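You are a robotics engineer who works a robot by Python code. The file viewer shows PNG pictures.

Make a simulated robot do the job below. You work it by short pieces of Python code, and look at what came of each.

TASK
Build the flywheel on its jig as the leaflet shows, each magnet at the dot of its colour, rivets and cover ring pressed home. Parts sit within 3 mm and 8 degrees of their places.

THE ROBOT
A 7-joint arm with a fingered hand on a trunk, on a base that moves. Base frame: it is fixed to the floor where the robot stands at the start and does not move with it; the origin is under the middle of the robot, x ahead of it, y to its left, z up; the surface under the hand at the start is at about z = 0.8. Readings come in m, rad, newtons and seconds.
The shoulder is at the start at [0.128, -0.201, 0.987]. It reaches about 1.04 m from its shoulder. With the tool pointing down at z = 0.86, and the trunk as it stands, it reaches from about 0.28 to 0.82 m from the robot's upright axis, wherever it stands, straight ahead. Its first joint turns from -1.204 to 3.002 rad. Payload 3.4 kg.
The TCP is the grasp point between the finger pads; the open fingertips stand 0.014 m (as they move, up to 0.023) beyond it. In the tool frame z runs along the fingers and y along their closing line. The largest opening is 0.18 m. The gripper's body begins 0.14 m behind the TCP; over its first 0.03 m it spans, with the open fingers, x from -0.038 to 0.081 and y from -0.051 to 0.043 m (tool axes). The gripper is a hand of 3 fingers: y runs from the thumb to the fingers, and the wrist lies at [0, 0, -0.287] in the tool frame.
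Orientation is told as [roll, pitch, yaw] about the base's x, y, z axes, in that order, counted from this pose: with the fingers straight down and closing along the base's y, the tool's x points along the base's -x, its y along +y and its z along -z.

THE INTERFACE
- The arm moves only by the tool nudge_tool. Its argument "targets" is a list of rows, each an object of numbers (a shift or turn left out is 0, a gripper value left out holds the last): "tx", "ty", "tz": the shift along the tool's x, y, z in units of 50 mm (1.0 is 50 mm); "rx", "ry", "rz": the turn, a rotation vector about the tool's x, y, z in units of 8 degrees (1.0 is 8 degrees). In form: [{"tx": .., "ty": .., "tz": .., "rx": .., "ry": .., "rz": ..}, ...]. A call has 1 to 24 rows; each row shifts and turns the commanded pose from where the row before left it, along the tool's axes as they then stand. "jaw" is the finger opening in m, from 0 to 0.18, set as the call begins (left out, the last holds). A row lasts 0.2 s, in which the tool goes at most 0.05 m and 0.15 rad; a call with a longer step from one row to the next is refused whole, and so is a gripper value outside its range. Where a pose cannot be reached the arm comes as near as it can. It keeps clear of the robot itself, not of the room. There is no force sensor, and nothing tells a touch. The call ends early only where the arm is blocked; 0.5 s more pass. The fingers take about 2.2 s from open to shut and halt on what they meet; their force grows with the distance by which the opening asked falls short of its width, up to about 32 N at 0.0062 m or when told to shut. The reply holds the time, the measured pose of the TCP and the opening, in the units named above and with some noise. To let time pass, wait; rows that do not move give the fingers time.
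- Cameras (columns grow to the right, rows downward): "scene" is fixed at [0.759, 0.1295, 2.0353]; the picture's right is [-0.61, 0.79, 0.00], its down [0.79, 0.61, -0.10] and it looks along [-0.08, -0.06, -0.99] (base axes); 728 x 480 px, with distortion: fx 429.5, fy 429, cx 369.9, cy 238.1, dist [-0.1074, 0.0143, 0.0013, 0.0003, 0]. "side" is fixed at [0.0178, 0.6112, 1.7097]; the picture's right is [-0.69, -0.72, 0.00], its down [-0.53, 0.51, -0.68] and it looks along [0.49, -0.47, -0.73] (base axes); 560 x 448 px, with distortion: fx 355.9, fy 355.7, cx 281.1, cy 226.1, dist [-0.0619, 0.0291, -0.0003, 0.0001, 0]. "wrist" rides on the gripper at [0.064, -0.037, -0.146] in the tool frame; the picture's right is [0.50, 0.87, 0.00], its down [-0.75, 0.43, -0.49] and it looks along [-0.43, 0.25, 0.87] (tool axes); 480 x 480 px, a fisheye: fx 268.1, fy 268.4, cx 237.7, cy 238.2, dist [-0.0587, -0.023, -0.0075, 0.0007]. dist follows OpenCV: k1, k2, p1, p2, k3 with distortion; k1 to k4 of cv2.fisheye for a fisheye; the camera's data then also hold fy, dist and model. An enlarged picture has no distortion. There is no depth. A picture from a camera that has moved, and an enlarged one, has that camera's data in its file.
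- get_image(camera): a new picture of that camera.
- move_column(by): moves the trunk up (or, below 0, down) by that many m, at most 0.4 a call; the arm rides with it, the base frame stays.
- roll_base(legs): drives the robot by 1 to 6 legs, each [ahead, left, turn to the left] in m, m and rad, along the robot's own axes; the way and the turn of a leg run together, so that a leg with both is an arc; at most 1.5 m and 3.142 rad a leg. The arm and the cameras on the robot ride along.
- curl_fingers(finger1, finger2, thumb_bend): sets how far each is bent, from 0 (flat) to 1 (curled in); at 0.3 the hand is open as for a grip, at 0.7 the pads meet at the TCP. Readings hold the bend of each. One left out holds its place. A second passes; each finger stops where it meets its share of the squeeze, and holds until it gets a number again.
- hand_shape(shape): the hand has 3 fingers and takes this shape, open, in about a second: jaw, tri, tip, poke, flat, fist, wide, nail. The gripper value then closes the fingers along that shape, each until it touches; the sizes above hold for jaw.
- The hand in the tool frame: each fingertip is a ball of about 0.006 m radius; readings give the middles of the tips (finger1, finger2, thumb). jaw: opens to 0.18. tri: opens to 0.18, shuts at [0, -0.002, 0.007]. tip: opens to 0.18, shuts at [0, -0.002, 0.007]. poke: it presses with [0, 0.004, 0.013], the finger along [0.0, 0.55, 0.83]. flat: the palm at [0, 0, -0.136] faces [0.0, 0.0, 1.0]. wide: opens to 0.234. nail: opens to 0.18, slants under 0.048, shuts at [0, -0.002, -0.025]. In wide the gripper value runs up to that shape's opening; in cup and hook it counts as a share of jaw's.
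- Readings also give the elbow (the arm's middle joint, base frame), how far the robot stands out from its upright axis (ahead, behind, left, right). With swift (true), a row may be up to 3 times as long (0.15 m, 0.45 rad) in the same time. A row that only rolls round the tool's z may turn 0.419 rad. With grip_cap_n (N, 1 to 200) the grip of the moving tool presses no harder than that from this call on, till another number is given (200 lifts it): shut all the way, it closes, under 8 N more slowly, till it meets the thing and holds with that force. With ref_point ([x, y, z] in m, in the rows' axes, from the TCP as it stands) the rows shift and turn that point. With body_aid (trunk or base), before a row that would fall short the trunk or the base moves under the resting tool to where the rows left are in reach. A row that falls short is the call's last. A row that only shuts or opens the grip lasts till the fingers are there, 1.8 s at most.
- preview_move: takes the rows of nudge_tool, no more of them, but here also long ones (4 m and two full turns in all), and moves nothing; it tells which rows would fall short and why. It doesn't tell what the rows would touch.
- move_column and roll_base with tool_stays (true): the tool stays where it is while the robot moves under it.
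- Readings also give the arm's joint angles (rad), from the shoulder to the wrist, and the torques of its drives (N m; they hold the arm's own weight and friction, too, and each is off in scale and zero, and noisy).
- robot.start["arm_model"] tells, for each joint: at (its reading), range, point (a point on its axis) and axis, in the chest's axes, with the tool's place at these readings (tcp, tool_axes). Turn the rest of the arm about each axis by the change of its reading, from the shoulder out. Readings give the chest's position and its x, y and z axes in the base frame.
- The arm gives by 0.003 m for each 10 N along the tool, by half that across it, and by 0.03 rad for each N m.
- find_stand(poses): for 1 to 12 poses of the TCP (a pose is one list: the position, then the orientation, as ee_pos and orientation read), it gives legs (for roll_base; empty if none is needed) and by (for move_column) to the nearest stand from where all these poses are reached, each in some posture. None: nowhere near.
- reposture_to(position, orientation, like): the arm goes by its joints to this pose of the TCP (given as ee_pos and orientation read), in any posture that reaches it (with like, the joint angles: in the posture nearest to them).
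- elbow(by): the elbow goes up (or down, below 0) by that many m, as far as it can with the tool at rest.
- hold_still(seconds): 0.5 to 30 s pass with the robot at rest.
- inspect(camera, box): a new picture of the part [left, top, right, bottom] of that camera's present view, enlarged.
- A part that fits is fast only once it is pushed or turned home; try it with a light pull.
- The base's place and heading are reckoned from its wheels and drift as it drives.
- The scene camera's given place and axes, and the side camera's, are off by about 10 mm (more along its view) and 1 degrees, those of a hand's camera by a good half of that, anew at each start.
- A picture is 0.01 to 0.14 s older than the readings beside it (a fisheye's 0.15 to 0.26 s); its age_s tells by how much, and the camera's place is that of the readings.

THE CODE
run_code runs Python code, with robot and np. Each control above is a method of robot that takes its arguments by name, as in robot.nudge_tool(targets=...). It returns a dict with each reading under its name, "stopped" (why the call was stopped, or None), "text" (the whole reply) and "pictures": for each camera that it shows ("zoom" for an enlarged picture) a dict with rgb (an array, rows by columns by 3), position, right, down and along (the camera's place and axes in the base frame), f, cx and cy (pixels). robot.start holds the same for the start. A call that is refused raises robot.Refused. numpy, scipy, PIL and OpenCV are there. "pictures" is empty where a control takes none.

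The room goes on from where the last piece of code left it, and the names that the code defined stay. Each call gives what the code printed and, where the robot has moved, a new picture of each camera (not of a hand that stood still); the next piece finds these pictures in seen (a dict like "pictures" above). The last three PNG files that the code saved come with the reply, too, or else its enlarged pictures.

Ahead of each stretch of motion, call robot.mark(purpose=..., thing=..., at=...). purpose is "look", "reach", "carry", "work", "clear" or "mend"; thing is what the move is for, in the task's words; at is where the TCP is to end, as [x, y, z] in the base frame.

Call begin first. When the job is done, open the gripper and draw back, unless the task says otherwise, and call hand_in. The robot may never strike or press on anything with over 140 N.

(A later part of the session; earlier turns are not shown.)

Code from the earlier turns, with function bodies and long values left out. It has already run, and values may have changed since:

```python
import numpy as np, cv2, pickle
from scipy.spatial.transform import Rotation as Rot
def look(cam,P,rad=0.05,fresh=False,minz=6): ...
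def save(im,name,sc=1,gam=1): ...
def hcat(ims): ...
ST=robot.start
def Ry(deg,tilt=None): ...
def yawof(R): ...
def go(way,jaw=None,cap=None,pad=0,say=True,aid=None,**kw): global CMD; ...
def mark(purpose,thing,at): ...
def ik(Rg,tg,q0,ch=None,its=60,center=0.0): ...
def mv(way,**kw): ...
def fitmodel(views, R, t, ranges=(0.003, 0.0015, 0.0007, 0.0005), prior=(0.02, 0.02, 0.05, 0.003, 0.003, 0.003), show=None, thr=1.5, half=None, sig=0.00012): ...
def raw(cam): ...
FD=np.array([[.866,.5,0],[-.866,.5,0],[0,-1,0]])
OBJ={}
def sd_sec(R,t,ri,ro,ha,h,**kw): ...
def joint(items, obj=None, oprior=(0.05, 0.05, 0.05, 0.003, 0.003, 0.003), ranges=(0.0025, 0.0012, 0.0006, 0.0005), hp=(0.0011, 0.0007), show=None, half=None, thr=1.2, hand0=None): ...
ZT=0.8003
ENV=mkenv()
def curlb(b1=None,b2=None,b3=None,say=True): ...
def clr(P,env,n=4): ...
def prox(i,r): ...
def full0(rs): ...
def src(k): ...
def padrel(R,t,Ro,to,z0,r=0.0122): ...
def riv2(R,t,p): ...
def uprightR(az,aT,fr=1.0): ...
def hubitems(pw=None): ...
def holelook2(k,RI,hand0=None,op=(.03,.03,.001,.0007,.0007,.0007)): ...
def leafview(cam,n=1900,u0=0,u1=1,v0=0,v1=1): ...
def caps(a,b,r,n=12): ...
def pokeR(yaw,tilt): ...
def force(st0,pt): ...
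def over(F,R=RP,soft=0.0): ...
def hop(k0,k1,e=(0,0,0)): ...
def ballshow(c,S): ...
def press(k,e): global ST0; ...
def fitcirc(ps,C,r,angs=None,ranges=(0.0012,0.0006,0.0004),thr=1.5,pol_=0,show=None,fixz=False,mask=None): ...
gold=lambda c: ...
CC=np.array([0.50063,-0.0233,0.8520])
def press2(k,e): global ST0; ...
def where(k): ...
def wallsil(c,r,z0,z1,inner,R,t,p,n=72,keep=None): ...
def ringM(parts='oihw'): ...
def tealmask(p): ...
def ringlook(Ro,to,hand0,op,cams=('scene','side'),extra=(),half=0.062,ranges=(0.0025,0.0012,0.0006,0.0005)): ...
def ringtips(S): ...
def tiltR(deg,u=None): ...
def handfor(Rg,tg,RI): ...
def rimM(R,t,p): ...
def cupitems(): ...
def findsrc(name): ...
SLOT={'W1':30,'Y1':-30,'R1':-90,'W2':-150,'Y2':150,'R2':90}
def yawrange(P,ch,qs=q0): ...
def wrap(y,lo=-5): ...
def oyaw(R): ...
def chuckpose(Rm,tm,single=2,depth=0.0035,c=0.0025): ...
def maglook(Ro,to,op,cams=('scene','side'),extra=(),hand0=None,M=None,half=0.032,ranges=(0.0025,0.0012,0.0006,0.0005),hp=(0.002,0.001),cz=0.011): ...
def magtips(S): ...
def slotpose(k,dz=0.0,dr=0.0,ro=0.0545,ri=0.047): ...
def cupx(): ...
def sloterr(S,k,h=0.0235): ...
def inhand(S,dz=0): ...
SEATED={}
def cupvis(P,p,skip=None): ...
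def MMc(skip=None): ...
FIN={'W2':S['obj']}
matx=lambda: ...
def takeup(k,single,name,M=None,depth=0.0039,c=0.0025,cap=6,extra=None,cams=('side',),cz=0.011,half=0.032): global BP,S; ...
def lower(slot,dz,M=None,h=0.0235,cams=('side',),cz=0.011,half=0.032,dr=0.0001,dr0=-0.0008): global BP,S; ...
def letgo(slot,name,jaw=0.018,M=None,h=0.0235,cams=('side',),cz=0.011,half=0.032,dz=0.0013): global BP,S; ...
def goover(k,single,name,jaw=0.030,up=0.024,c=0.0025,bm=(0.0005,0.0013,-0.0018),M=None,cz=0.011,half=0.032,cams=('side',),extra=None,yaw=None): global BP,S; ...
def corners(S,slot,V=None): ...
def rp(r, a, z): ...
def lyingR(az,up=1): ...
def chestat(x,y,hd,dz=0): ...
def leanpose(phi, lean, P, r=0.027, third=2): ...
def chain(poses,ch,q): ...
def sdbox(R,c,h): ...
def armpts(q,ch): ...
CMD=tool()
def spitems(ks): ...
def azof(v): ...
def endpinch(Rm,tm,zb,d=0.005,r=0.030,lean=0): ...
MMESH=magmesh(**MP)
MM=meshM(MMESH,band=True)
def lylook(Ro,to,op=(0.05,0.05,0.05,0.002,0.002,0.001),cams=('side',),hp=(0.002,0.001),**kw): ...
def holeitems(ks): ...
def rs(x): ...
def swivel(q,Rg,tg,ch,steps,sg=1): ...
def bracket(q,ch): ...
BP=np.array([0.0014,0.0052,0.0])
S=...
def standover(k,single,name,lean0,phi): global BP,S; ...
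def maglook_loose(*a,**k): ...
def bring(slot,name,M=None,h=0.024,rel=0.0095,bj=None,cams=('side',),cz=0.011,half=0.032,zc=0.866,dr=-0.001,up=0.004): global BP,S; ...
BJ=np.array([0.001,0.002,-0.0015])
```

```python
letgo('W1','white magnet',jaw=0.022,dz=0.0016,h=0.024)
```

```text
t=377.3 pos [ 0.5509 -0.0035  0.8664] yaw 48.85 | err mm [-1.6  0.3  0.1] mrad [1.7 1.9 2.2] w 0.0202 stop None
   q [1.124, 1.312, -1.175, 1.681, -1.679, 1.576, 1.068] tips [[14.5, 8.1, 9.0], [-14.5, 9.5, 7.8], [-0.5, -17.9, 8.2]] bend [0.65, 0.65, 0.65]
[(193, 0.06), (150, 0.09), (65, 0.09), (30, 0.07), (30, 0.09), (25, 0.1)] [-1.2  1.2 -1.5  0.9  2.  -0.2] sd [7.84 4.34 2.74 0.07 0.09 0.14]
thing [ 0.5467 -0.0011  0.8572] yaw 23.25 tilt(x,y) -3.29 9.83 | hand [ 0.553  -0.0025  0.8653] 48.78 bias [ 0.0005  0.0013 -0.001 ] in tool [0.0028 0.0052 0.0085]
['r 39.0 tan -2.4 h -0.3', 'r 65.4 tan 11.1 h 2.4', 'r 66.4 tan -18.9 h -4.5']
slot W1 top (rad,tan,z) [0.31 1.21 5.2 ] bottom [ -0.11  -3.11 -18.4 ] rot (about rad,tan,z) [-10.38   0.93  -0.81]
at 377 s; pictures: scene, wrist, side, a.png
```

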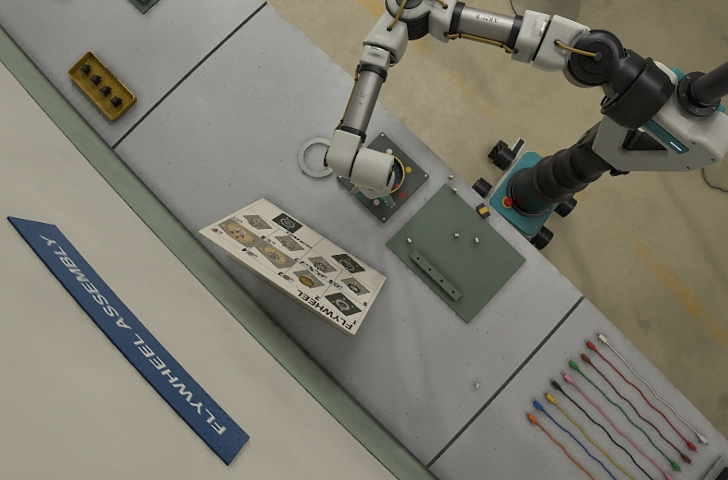

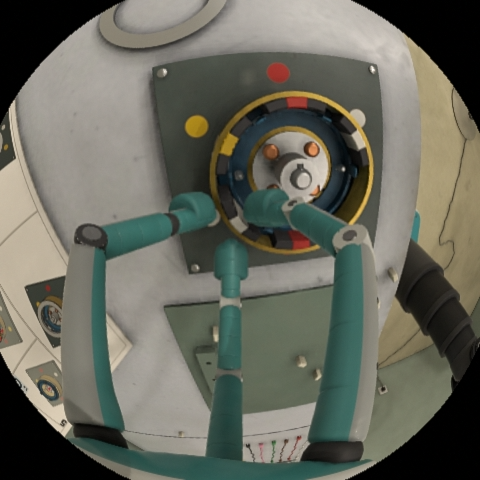

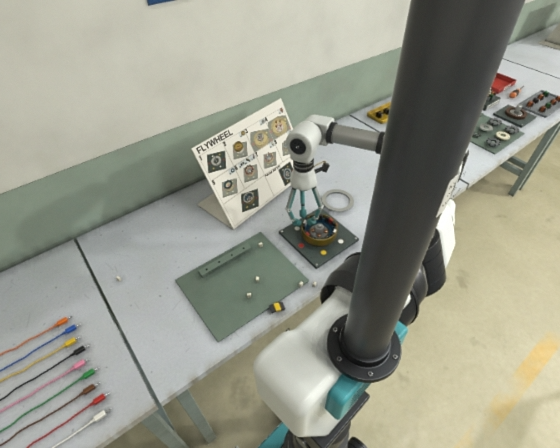

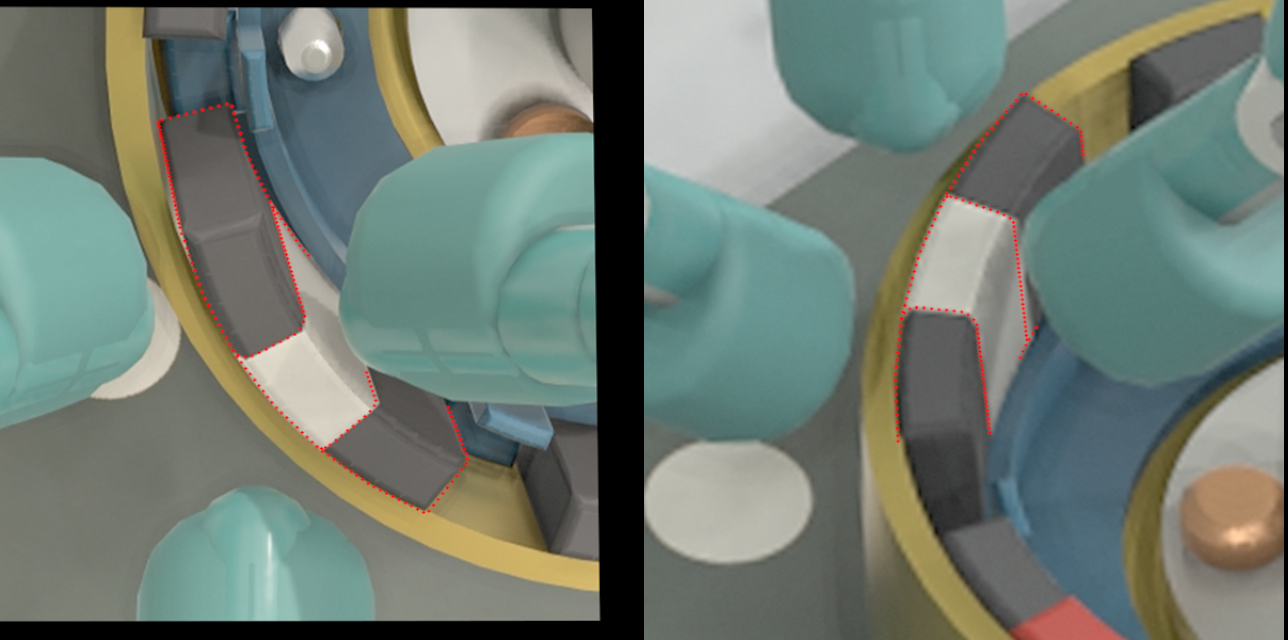

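```python
corners(S,'W1')
def cupclr(P,skip):
    env={k:sd_sec(*FIN[k],0.047,0.0545,23.2,0.024) for k in FIN if k!=skip and isinstance(k,str)}
    env['rim']=lambda P:np.hypot(np.maximum(np.abs(np.hypot(P[:,0]-CC[0],P[:,1]-CC[1])-0.057)-0.0018,0),np.maximum(P[:,2]-CC[2],0))
    env['this']=sd_sec(*S['obj'],0.047,0.0545,23.2,0.024)
    return [(round(v-6,1),k) for v,k in clr(P,env,3)]
a0=SLOT['W1']; Rh=S['hand'][0]; TB=np.array([[0.0147,0.0085,0.0078],[-0.0147,0.0085,0.0078],[0,-0.0172,0.0078]])@Rh.T
for r_,a,z in [(0.040,-8,0.042),(0.049,-31,0.043),(0.050,-31.5,0.0312),(0.050,-28,0.0303),(0.0502,-24.8,0.0300)]:
    p=rp(r_,a0+a,z)-TB[0]; print(a,[cupclr((p+b)[None],'W1')[:2] for b in TB])
```

```text
0 ['r53.3 a-20.2 z33.6', 'r54.7 a22.5 z26.3', 'r49.4 a22.5 z26.8', 'r48.1 a-19.9 z33.3']
1 ['r54.4 a-21.7 z32.7', 'r55.7 a23.4 z25.0', 'r48.3 a23.6 z25.6', 'r47.0 a-21.3 z32.3']
2 ['r55.7 a-25.6 z11.1', 'r53.9 a19.7 z3.4', 'r46.4 a19.3 z4.0', 'r48.2 a-25.9 z10.7']
3 ['r54.8 a-24.9 z10.0', 'r53.0 a18.5 z2.7', 'r47.3 a18.1 z3.2', 'r49.1 a-25.0 z9.7']
-8 [[(6.7, 'this'), (17.3, 'rim')], [(9.9, 'this'), (11.4, 'rim')], [(8.5, 'this'), (11.1, 'rim')]]
-31 [[(6.7, 'this'), (11.7, 'Y1')], [(11.7, 'this'), (13.8, 'rim')], [(18.9, 'rim'), (21.8, 'Y1')]]
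-31.5 [[(1.7, 'Y1'), (2.4, 'this')], [(6.4, 'rim'), (9.7, 'this')], [(14.6, 'rim'), (18.8, 'Y1')]]
-28 [[(-0.8, 'this'), (2.0, 'rim')], [(7.0, 'rim'), (10.7, 'this')], [(14.3, 'rim'), (19.7, 'Y1')]]
-24.8 [[(-3.6, 'this'), (1.7, 'rim')], [(8.0, 'rim'), (11.7, 'this')], [(14.3, 'rim'), (19.9, 'this')]]
at 377 s; pictures: none, as the robot has not moved
```

```python
BP=S['hand'][1]-CMD[1]; Rh=CMD[0]; tb=TB[0]; t0=CMD[1]+BP; Rs,ts=slotpose('W1')
P=[rp(0.039,a0-8,0.041),rp(0.049,a0-31,0.043),rp(0.0497,a0-31.5,0.0314),rp(0.0497,a0-28.5,0.0305),rp(0.0500,a0-24.8,0.0302)]
mark('mend','white magnet',P[4]-tb)
mv([(t0+[0,0,0.006],Rh,0.3),(P[0]-tb,Rh,0.4),(P[1]-tb,Rh,0.4),(P[2]-tb,Rh,0.2),(P[3]-tb,Rh,0.06),(P[4]-tb,Rh,0.05)],pad=3,rnd=0.002)
S=maglook(Rs@Rot.from_euler('x',-3,degrees=True).as_matrix(),ts+Rs[:,1]*0.001+[0,0,0.0025],(0.1,0.1,0.1,0.003,0.003,0.003),cams=('side',),extra=cupx,hand0=CMD[1]+BP,M=MMc('W1'),ranges=(0.003,0.002,0.001,0.0006,0.0005))
magtips(S); sloterr(S,'W1',0.024); corners(S,'W1')
```

```text
t=379.2 pos [ 0.5661 -0.0203  0.8656] yaw 48.85 | err mm [-0.1 -0.5  0.6] mrad [1.7 1.9 2.2] w 0.0208 stop None
   q [1.127, 1.295, -1.166, 1.611, -1.684, 1.581, 1.012] tips [[15.0, 8.7, 7.4], [-14.5, 9.5, 7.8], [-0.5, -17.9, 8.2]] bend [0.65, 0.65, 0.65]
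[(136, 0.09), (146, 0.09), (58, 0.06), (30, 0.05), (30, 0.08)] [-1.3  0.1 -2.4  0.2  2.3 -1.5] sd [7.98 5.71 3.04 0.08 0.1  0.14]
thing [ 0.5469 -0.0024  0.8537] yaw 24.69 tilt(x,y) 0.18 0.63 | hand [ 0.5664 -0.0187  0.8642] 48.73 bias [ 0.0002  0.0011 -0.0008] in tool [0.     0.0248 0.012 ]
['r 48.6 tan -21.0 h 4.2', 'r 70.9 tan -8.2 h 2.7', 'r 79.0 tan -38.8 h 1.1']
slot W1 top (rad,tan,z) [ 0.03 -0.06  1.69] bottom [ -0.15  -0.27 -22.31] rot (about rad,tan,z) [-0.5   0.42  0.64]
0 ['r54.1 a-21.8 z26.6', 'r53.6 a21.8 z26.3', 'r48.3 a21.6 z26.3', 'r48.8 a-21.7 z26.6']
1 ['r55.2 a-23.0 z25.5', 'r54.7 a23.0 z25.1', 'r47.2 a22.9 z25.2', 'r47.7 a-23.0 z25.5']
2 ['r55.1 a-23.2 z3.5', 'r54.5 a22.9 z3.1', 'r47.0 a22.7 z3.2', 'r47.6 a-23.3 z3.5']
3 ['r54.2 a-22.3 z2.6', 'r53.6 a21.9 z2.3', 'r47.9 a21.7 z2.3', 'r48.5 a-22.2 z2.6']
at 379 s; pictures: scene, wrist, side, a.png
```

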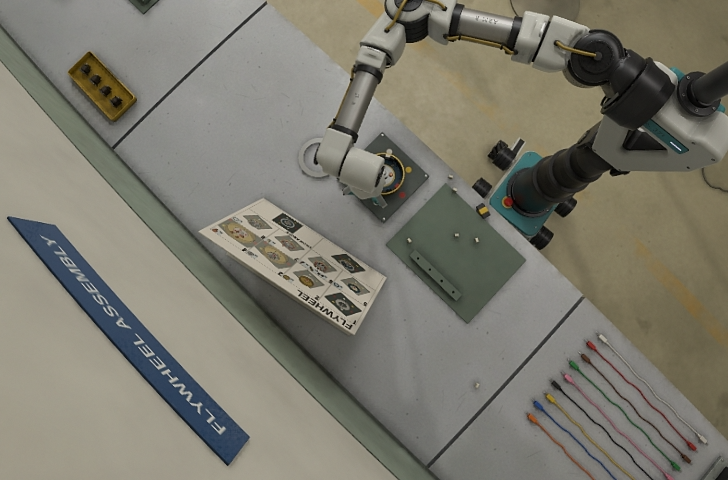

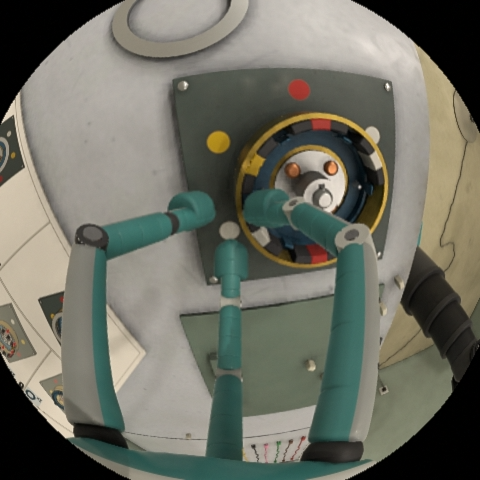

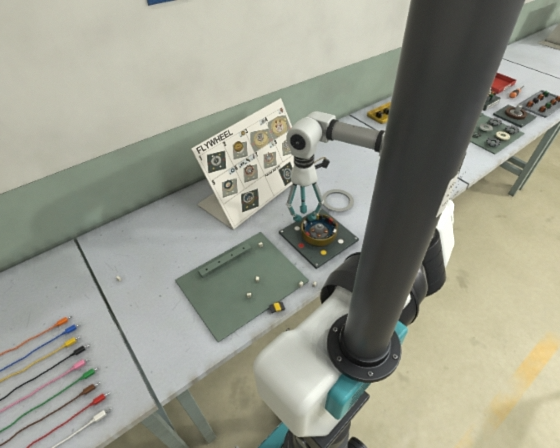

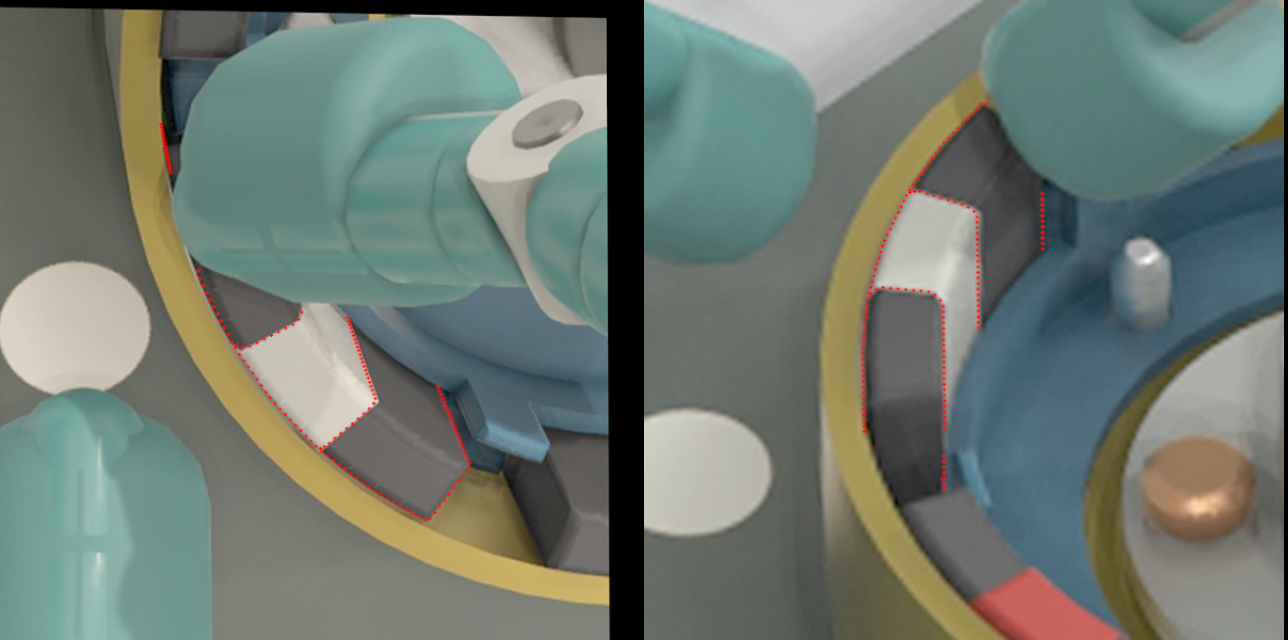

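```python
SEATED['W1']=23.2; ENV.pop('mW2',None); FIN['W1']=S['obj']; BJ=S['hand'][1]-CMD[1]
for c in ('scene','side'): raw(c)
R,t=OBJ['mY1']; sh=[]; cen=t-R[:,2]*0.012
R,t,sd,inl=fitmodel([(look(c,cen,0.03),MM) for c in ('scene','side')],R,t,ranges=(0.002,0.0015,0.0007,0.0005),prior=(0.1,0.1,0.1,0.003,0.003,0.003),show=sh)
V=MMESH['V']@R.T+t; print(t,np.round(R.T,3).tolist(),inl,V[:,2].min()-ZT); save(hcat(sh),'a.png',gam=0.6)
OBJ['mY1']=(R,t-[0,0,V[:,2].min()-ZT])
def endpinch2(Rm,tm,zlo,zhi,d=0.0055,r=0.030,lean=0):
    # pinch line under the ends; the +y end is the high one
    ey=Rm[:,1]*[1,1,0]; ey/=np.linalg.norm(ey); P=np.asarray(tm)-Rm[:,2]*d; P[2]=(zlo+zhi)/2; P+=ey*0.0006
    R,t=leanpose(azof(ey)+90,lean,P,r=r); D=Rot.from_rotvec(np.cross(ey,[0,0,1.])*np.arctan2(zhi-zlo,0.052)).as_matrix()
    return D@R,P+D@(t-P)
for ln in (0,-5,-10):
    Rg,tg=endpinch2(*OBJ['mY1'],ZT+0.0060,ZT+0.0085,lean=ln); q=np.array(ST['joint angles']); y0=49
    for f in np.linspace(0.1,1,10):
        q,e,m=ik(Ry(y0+(247-y0)*f) if f<0.99 else Rg,CMD[1]+(tg-CMD[1])*f,q,center=0.03,its=30)
    tp=np.array([[0.026,0.015,0.007],[-0.026,0.015,0.007],[0,-0.037,0.007]])@Rg.T+tg
    print(ln,tg,yawof(Rg),'e%.1f m%.2f/j%d'%(e*1000,m.min(),m.argmin()+1),np.round(q,2),np.round((tp-[0,0,ZT])*1000,1).tolist())
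```

```text
[0.3879 0.268  0.8093] [[-0.093, -0.133, 0.987], [0.388, 0.908, 0.159], [-0.917, 0.398, -0.032]] 0.5459882583170255 -0.001396803469796093
0 [0.3792 0.2719 0.8145] -113.15849828471767 e0.0 m0.14/j4 [ 1.19  1.   -1.54  2.38 -1.98  1.47 -1.35] [[403.4, 290.2, 8.5], [382.9, 242.5, 6.0], [345.3, 286.8, 7.2]]
-5 [0.3788 0.2722 0.8132] -113.27869746610725 e0.0 m0.08/j4 [ 1.19  0.96 -1.57  2.44 -2.08  1.52 -1.25] [[403.4, 290.2, 8.5], [382.9, 242.5, 6.0], [345.6, 286.9, 2.7]]
-10 [0.3784 0.2724 0.8118] -113.39935552248478 e0.0 m0.02/j4 [ 1.2   0.91 -1.6   2.49 -2.19  1.59 -1.15] [[403.4, 290.2, 8.5], [382.9, 242.5, 6.0], [346.2, 286.9, -1.8]]
at 379 s; pictures: a.png
```

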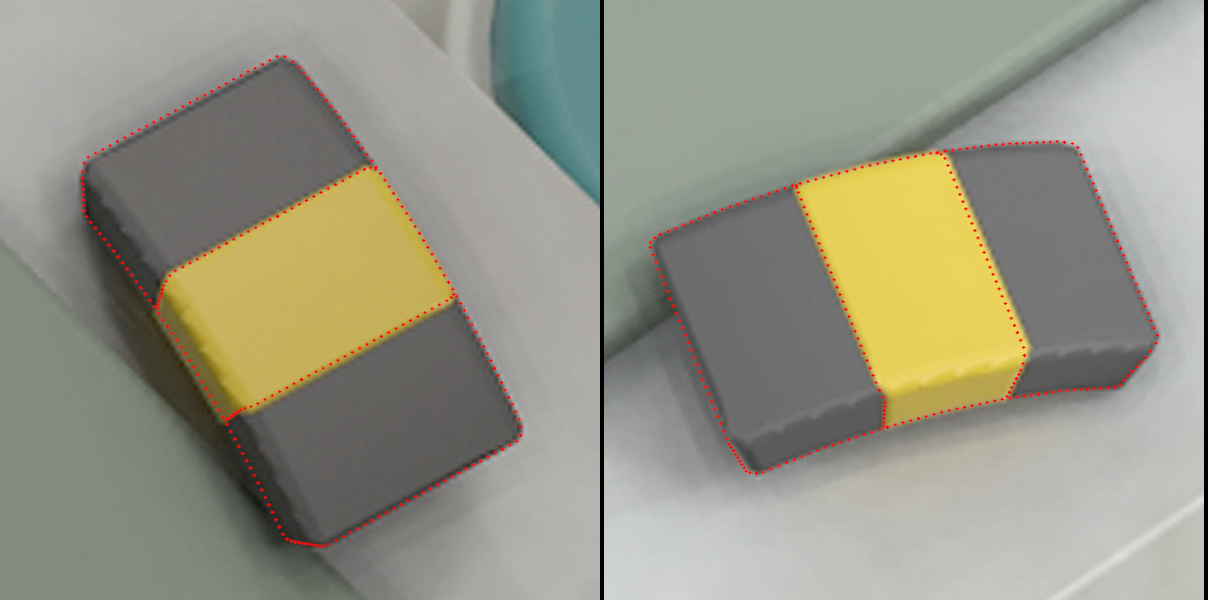

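```python
Rg,tg=endpinch2(*OBJ['mY1'],ZT+0.0060,ZT+0.0085,d=0.005)
print(clr(full0([0.035,0.035,None][:2]+[0.035])@Rg.T+tg,{k:ENV[k] for k in ('table','mat','s1','s2','s4')}))
BP=np.array([0.001,0.002,-0.001]); t0=CMD[1].copy(); tc=tg+[0,0,0.024]-BP; y0=wrap(yawof(CMD[0])); y=wrap(yawof(Rg)); d=(tc-t0)*[1,1,0]
mark('reach','yellow magnet',tg)
go([(t0+[0,0,0.022],CMD[0],0.6)],say=False)
Y=lambda f:Ry(y0+(y-y0)*f)
go([(t0+0.25*d+[0,0,0.034],Y(0.25)),(t0+0.5*d+[0,0,0.030],Y(0.5)),(t0+0.75*d+[0,0,0.018],Y(0.75)),(t0+0.95*d+[0,0,-0.005],Y(0.96)),(tc,Rg,0.7)],jaw=0.058,pad=2,w=0.148,rnd=0.02)
S=lylook(*OBJ['mY1'],op=(0.02,0.02,0.02,0.001,0.001,0.0003),cams=('side',),hp=(0.002,0.003),ranges=(0.004,0.0025,0.0012,0.0006))
```

```text
[(-0.2, 'table'), (5.3, 'mat'), (43.1, 's2'), (46.8, 's4')]
t=386.8 pos [0.3779 0.2701 0.8408] yaw -113.04 | err mm [ 0.1 -0.   1.3] mrad [3.4 2.9 2.2] w 0.0564 stop None
   q [1.126, 1.004, -1.375, 2.426, -1.918, 1.573, -1.351] tips [[30.8, 18.3, 7.9], [-29.9, 17.8, 6.7], [0.8, -35.1, 6.8]] bend [0.57, 0.57, 0.57]
[(227, 0.07), (243, 0.12)] [-0.1 -0.2 -0.2 -0.6  1.9 -2.2] sd [6.29 9.4  3.73 0.16 0.16 0.29]
thing [0.3873 0.2682 0.8106] yaw -32.77 tilt(x,y) -52.63 22.64 | hand [0.3773 0.2713 0.8385] -113.01 bias [-0.0005  0.0012 -0.001 ] in tool [-0.0003  0.0106  0.0279]
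magnet x [-0.079 -0.146  0.986] z [-0.919  0.395 -0.016] in tool z [ 0.004 -1.     0.02 ] y [ 0.993  0.001 -0.115]
['end r 74.5 gap -1.8 h -8.0 | z 31.8', 'end r 79.6 gap -10.8 h -7.8 | z 30.0']
at 387 s; pictures: scene, wrist, side, a.png
```

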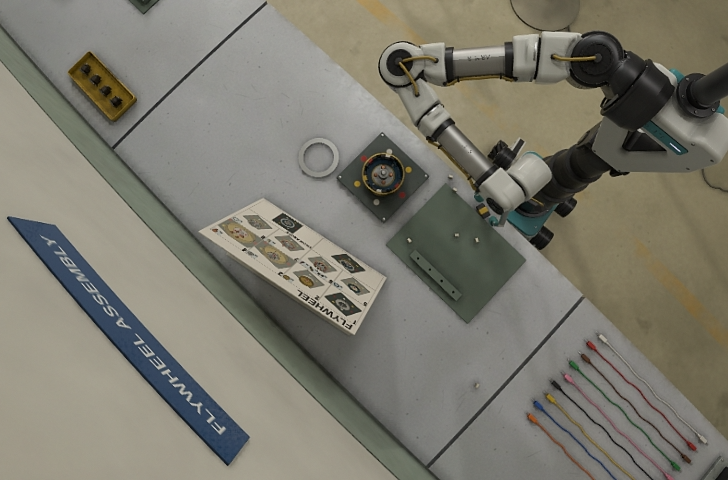

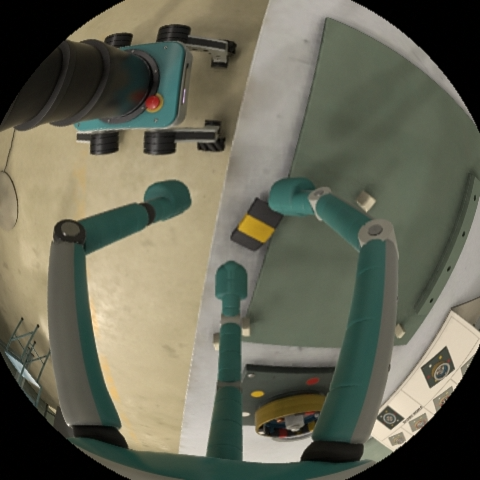

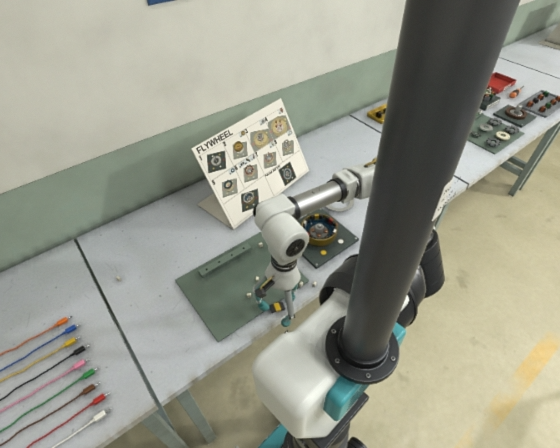

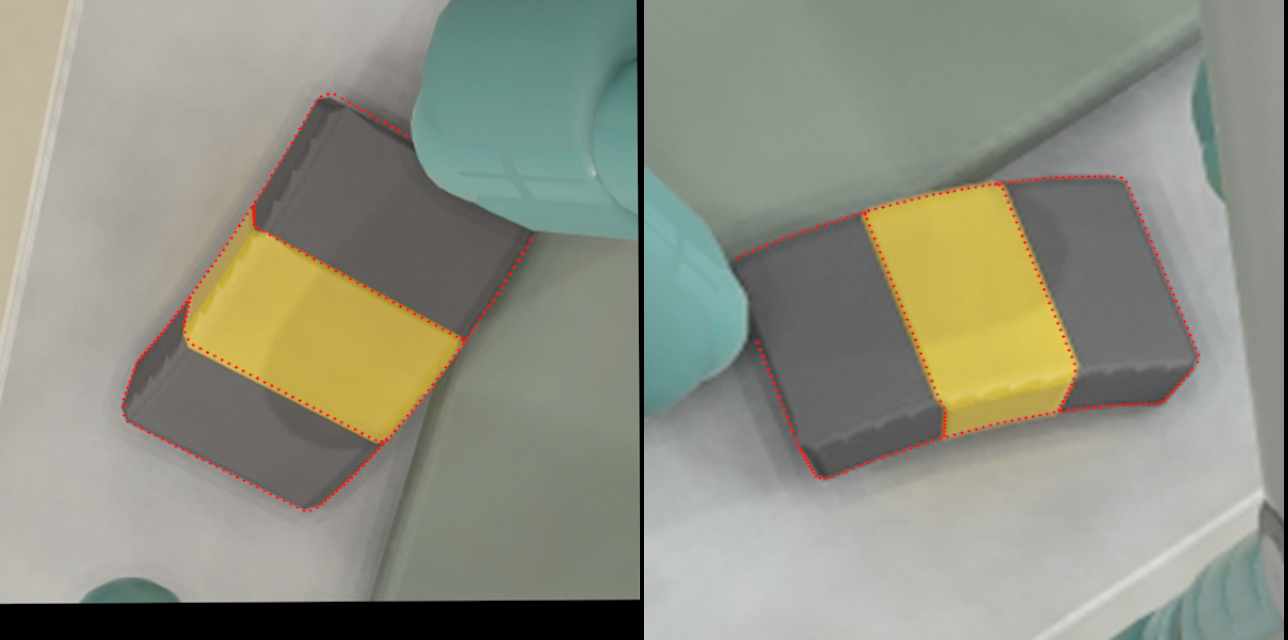

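```python
OBJ['mY1']=S['obj']; BP=S['hand'][1]-CMD[1]; f_=sd_sec(*S['obj'],0.047,0.0545,23.2,0.024)
def reach(Rg,tg,f_):
    rs=np.linspace(0.036,0.02,161); out=[]
    for i in (0,1):
        Pp=(FD[i][None]*rs[:,None]+[0,0,0.007])@Rg.T+tg; d=f_(Pp); out.append(rs[np.argmax(d<0.006)])
    return np.array(out)
Rg,tg=endpinch2(*OBJ['mY1'],ZT+0.0060,ZT+0.0085,d=0.0055)
for _ in range(3):
    r_=reach(Rg,tg,f_); tg=tg+Rg[:,0]*(r_[0]-r_[1])/2*0.866
print(r_,tg)
mark('reach','yellow magnet',tg)
mv([(tg+[0,0,0.008],Rg,0.4),(tg+[0,0,-0.0006],Rg,0.15)],pad=2,cap=9)
S=lylook(*OBJ['mY1'],op=(0.01,0.01,0.01,0.0005,0.0005,0.0002),cams=('side',),hp=(0.002,0.002))
print(reach(*S['hand'],sd_sec(*S['obj'],0.047,0.0545,23.2,0.024)))
```

```text
[0.0307 0.0307] [0.3783 0.2713 0.8145]
t=388.8 pos [0.3787 0.2711 0.8158] yaw -113.04 | err mm [-0.1  1.   0.9] mrad [3.4 2.9 1.6] w 0.0567 stop None
   q [1.08, 1.0, -1.405, 2.396, -1.984, 1.538, -1.368] tips [[30.8, 18.3, 7.9], [-30.6, 16.8, 7.2], [0.8, -35.1, 6.8]] bend [0.57, 0.57, 0.57]
[(253, 0.1), (256, 0.11)] [-0.4  0.1  0.1 -1.   2.4 -0.9] sd [6.1  7.   3.75 0.13 0.13 0.19]
thing [0.3873 0.2683 0.8106] yaw -33.26 tilt(x,y) -52.60 22.69 | hand [0.3782 0.2726 0.8139] -113.03 bias [-0.0006  0.0025 -0.001 ] in tool [-0.0006  0.0101  0.0032]
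magnet x [-0.083 -0.152  0.985] z [-0.918  0.396 -0.016] in tool z [ 0.004 -1.     0.021] y [ 0.992  0.002 -0.123]
['end r 50.7 gap 5.6 h -8.0 | z 7.2', 'end r 58.2 gap 2.0 h -6.8 | z 4.8']
[0.0292 0.032 ]
at 389 s; pictures: scene, wrist, side, a.png
```

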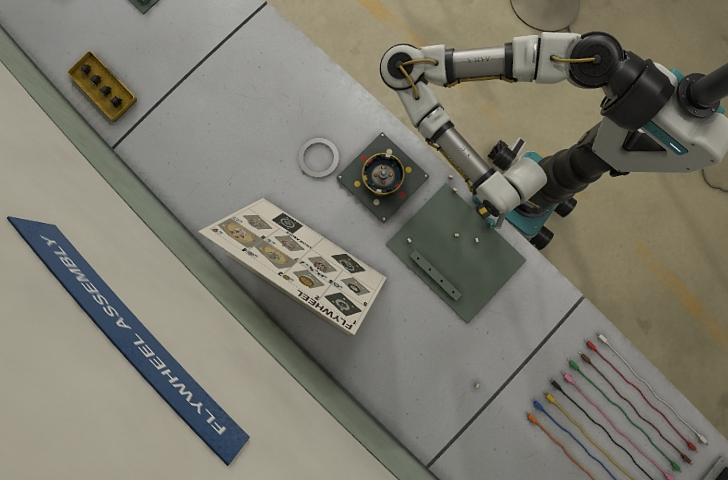

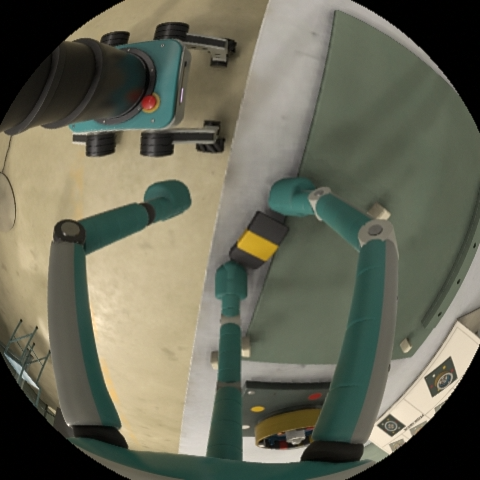

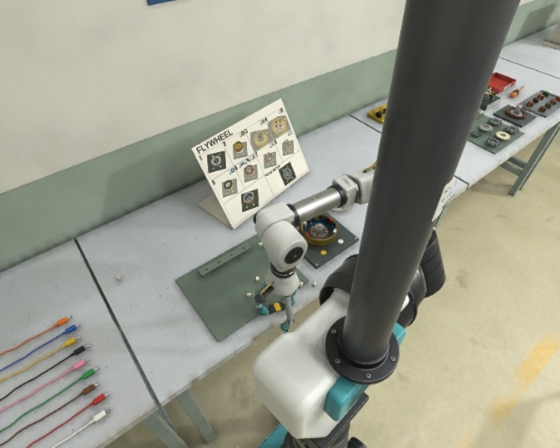

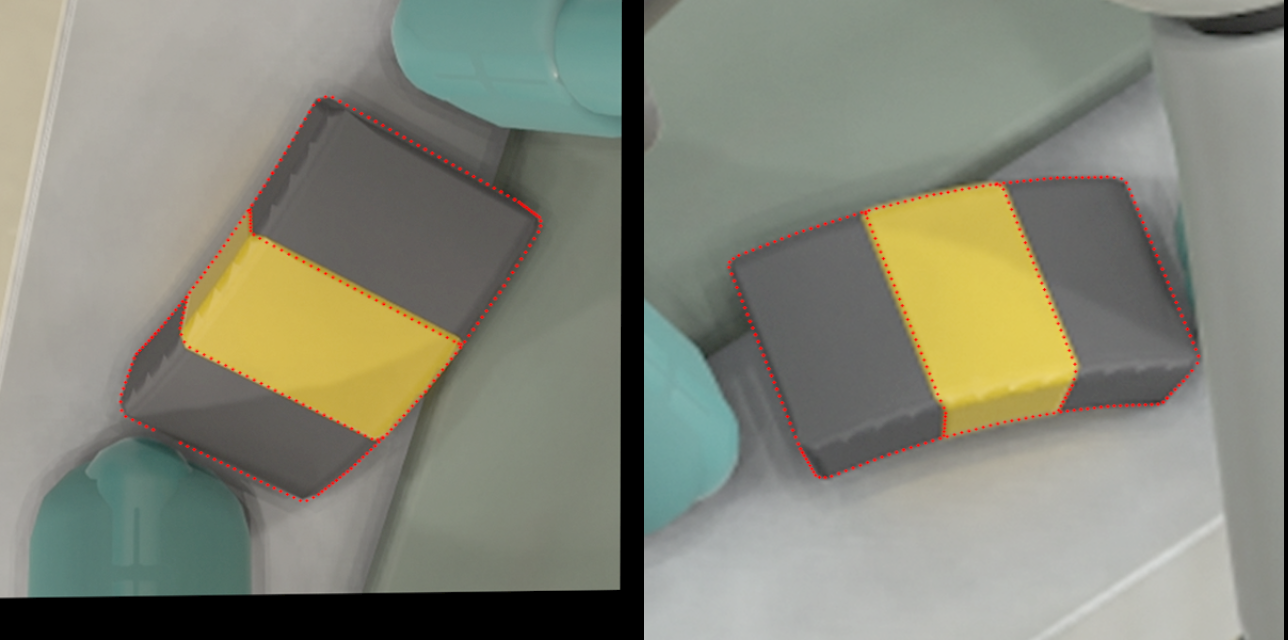

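```python
BP=S['hand'][1]-CMD[1]
curlb(0.68,0.68)
S=lylook(*S['obj'],op=(0.05,0.05,0.05,0.002,0.002,0.001),cams=('side',),ranges=(0.003,0.002,0.0012,0.0006))
```

```text
t=390.3 pos [0.3789 0.27   0.8172] yaw -112.99 | err mm [ 0.1 -0.1  2.3] mrad [-1.7 -1.4  2.3] w 0.0361 stop None
   q [1.084, 0.997, -1.405, 2.396, -1.984, 1.545, -1.367] tips [[21.4, 12.3, 9.3], [-30.4, 16.4, 8.0], [0.8, -35.1, 6.8]] bend [0.62, 0.58, 0.57]
[(210, 0.06), (217, 0.19)] [ 0.1 -0.2 -0.9 -0.4  2.  -1.8] sd [ 6.15 12.65  3.77  0.3   0.29  0.69]
thing [0.3846 0.2662 0.811 ] yaw -26.72 tilt(x,y) -54.63 17.24 | hand [0.379  0.2716 0.8145] -113.03 bias [ 0.0002  0.0014 -0.0004] in tool [-0.0029  0.0072  0.0033]
magnet x [-0.061 -0.149  0.987] z [-0.954  0.301 -0.013] in tool z [-0.097 -0.995  0.008] y [ 0.989 -0.097 -0.113]
['end r 47.7 gap -1.5 h -7.3 | z 5.9', 'end r 56.5 gap 0.9 h -6.4 | z 4.7']
at 390 s; pictures: scene, wrist, side, a.png
```

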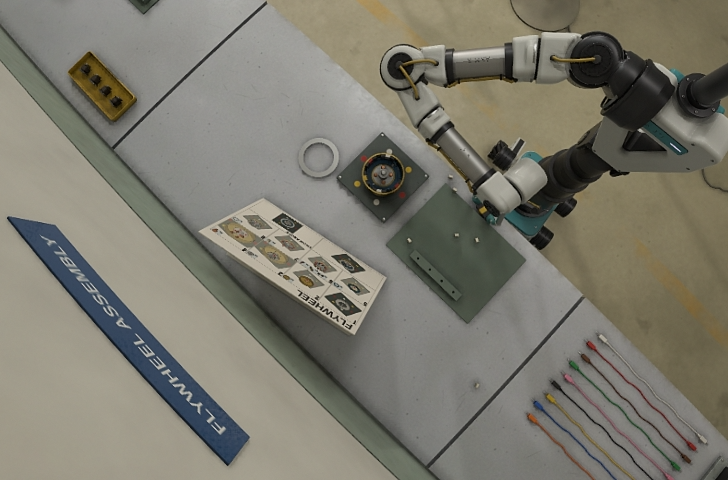

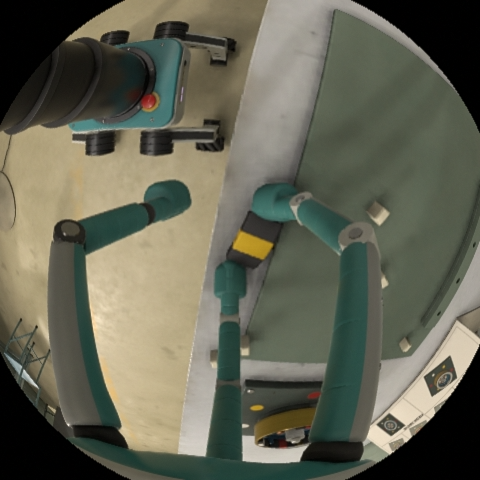

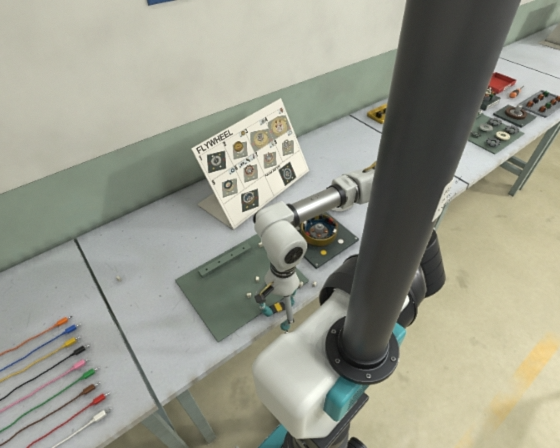

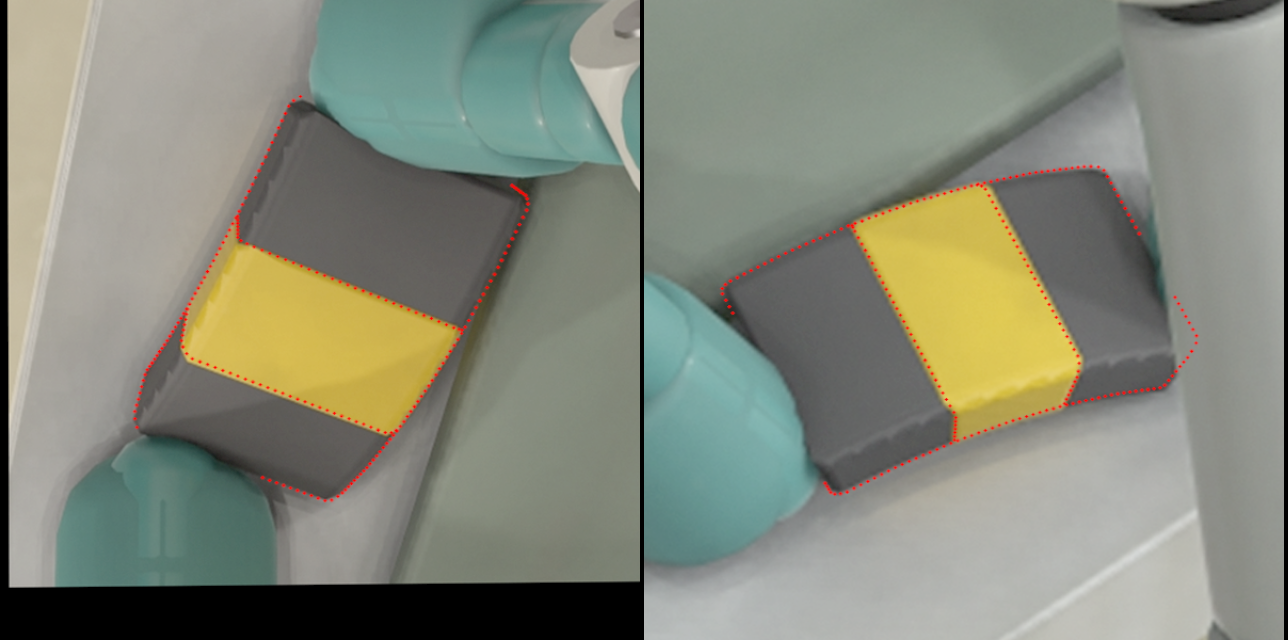

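```python
BP=S['hand'][1]-CMD[1]
go([(CMD[1]+[0,0,0.0019],CMD[0],0.05)],pad=2)
S=lylook(*S['obj'],op=(0.05,0.05,0.05,0.002,0.002,0.001),cams=('side',),ranges=(0.003,0.002,0.0012,0.0006))
R,t=S['hand']; print(np.round(sd_sec(*S['obj'],0.047,0.0545,23.2,0.024)(np.array(ST['fingertips'])[:2]@R.T+t)*1000-6,1))
```

```text
t=391.6 pos [0.378  0.2694 0.8176] yaw -112.98 | err mm [-0.8 -0.7  0.8] mrad [3.4 2.9 2.6] w 0.0365 stop None
   q [1.082, 1.002, -1.403, 2.398, -1.983, 1.539, -1.367] tips [[21.4, 12.3, 9.3], [-30.9, 15.3, 8.4], [0.8, -35.1, 6.8]] bend [0.62, 0.57, 0.57]
[(213, 0.08), (230, 0.15)] [-0.  -0.   0.2 -0.4  3.5 -1.7] sd [ 7.91 12.8   4.08  0.29  0.28  0.69]
thing [0.383  0.2661 0.8112] yaw -31.21 tilt(x,y) -53.34 20.91 | hand [0.3777 0.2724 0.8153] -112.99 bias [-0.0011  0.0023 -0.0015] in tool [-0.004   0.0073  0.0038]
magnet x [-0.077 -0.153  0.985] z [-0.931  0.365 -0.016] in tool z [-0.028 -0.999  0.018] y [ 0.992 -0.03  -0.121]
['end r 48.4 gap -0.2 h -5.6 | z 6.7', 'end r 56.2 gap -0.2 h -7.1 | z 5.0']
[-0.2  0.2]
at 392 s; pictures: scene, wrist, side, a.png
```

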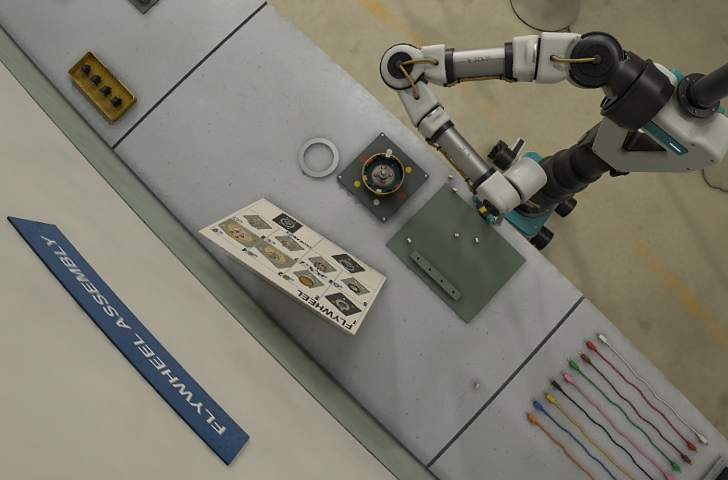

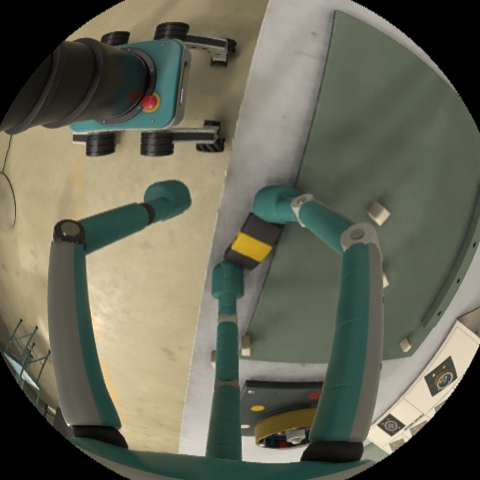

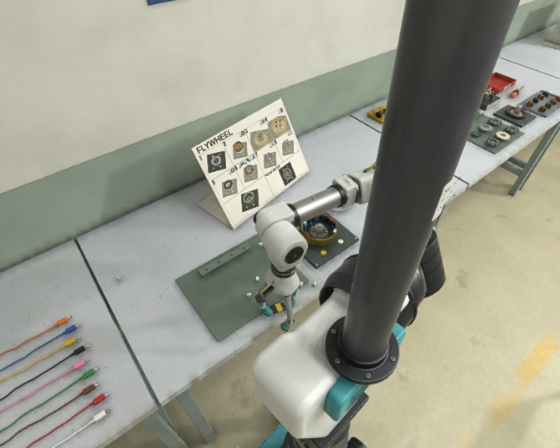

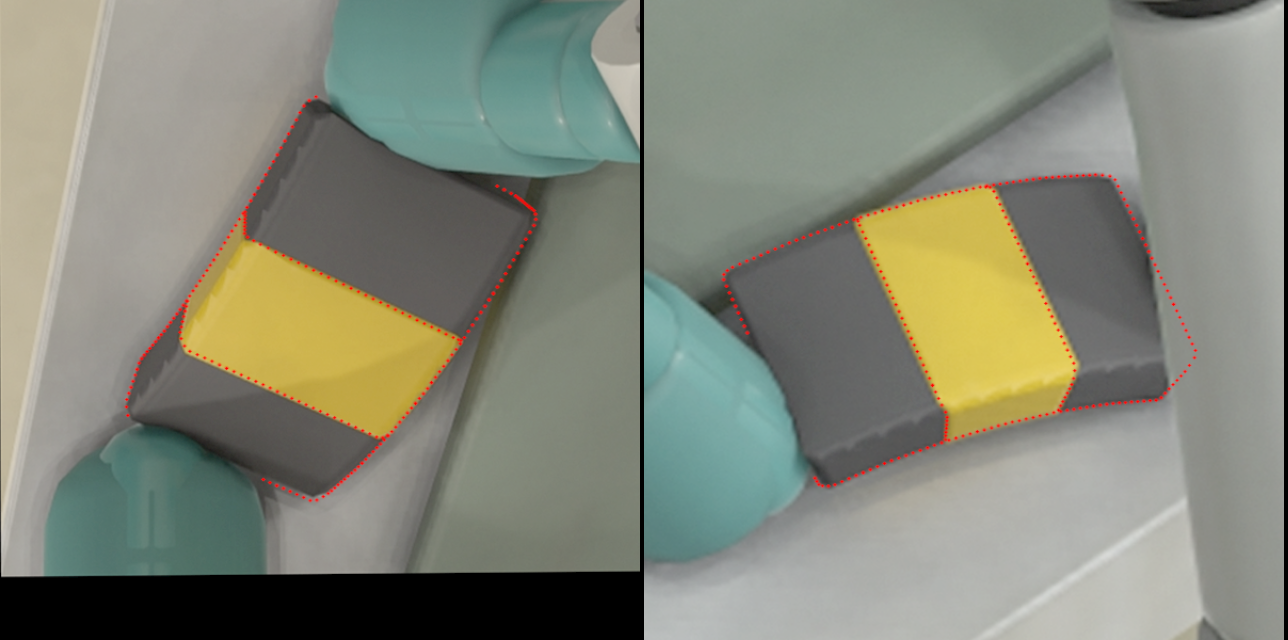

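```python
BP=S['hand'][1]-CMD[1]; Rc,tc=CMD; piv=tc+Rc@np.array(ST['fingertips'][1]); ey=Rc[:,0]*[1,1,0]; ey/=np.linalg.norm(ey)
D=Rot.from_rotvec(np.cross(ey,[0,0,1.])*np.radians(2.6)).as_matrix()
go([(piv+D@(tc-piv)+[0,0,0.0005],D@Rc,0.1)],pad=0,cap=11,say=False)
curlb(0.68,0.68)
S=lylook(*S['obj'],op=(0.05,0.05,0.05,0.002,0.002,0.001),cams=('side',),ranges=(0.003,0.002,0.0012,0.0006))
R,t=S['hand']; print(np.round(sd_sec(*S['obj'],0.047,0.0545,23.2,0.024)(np.array(ST['fingertips'])[:2]@R.T+t)*1000-6,1))
```

```text
t=393.8 pos [0.3787 0.2697 0.8197] yaw -112.94 | err mm [0.1 0.  1. ] mrad [-0.2 -2.1  3.2] w 0.0347 stop None
   q [1.072, 1.051, -1.393, 2.426, -1.991, 1.485, -1.388] tips [[19.1, 10.9, 8.4], [-29.7, 14.7, 10.1], [0.8, -35.1, 6.8]] bend [0.63, 0.58, 0.57]
[(202, 0.06), (205, 0.25)] [ 0.1 -0.1 -1.   0.3  2.2 -2.3] sd [ 7.05 11.5   4.12  0.3   0.29  0.69]
thing [0.3816 0.2642 0.8122] yaw -30.92 tilt(x,y) -55.05 15.87 | hand [0.3783 0.2708 0.8171] -113.02 bias [-0.0003  0.0011 -0.0016] in tool [-0.0052  0.0056  0.0045]
magnet x [-0.059 -0.25   0.967] z [-0.961  0.277  0.013] in tool z [-0.119 -0.993 -0.026] y [ 0.98  -0.113 -0.164]
['end r 48.6 gap -2.2 h -8.2 | z 10.2', 'end r 55.7 gap -1.7 h -6.2 | z 3.9']
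[-2.2 -1.5]
at 394 s; pictures: scene, wrist, side, a.png
```

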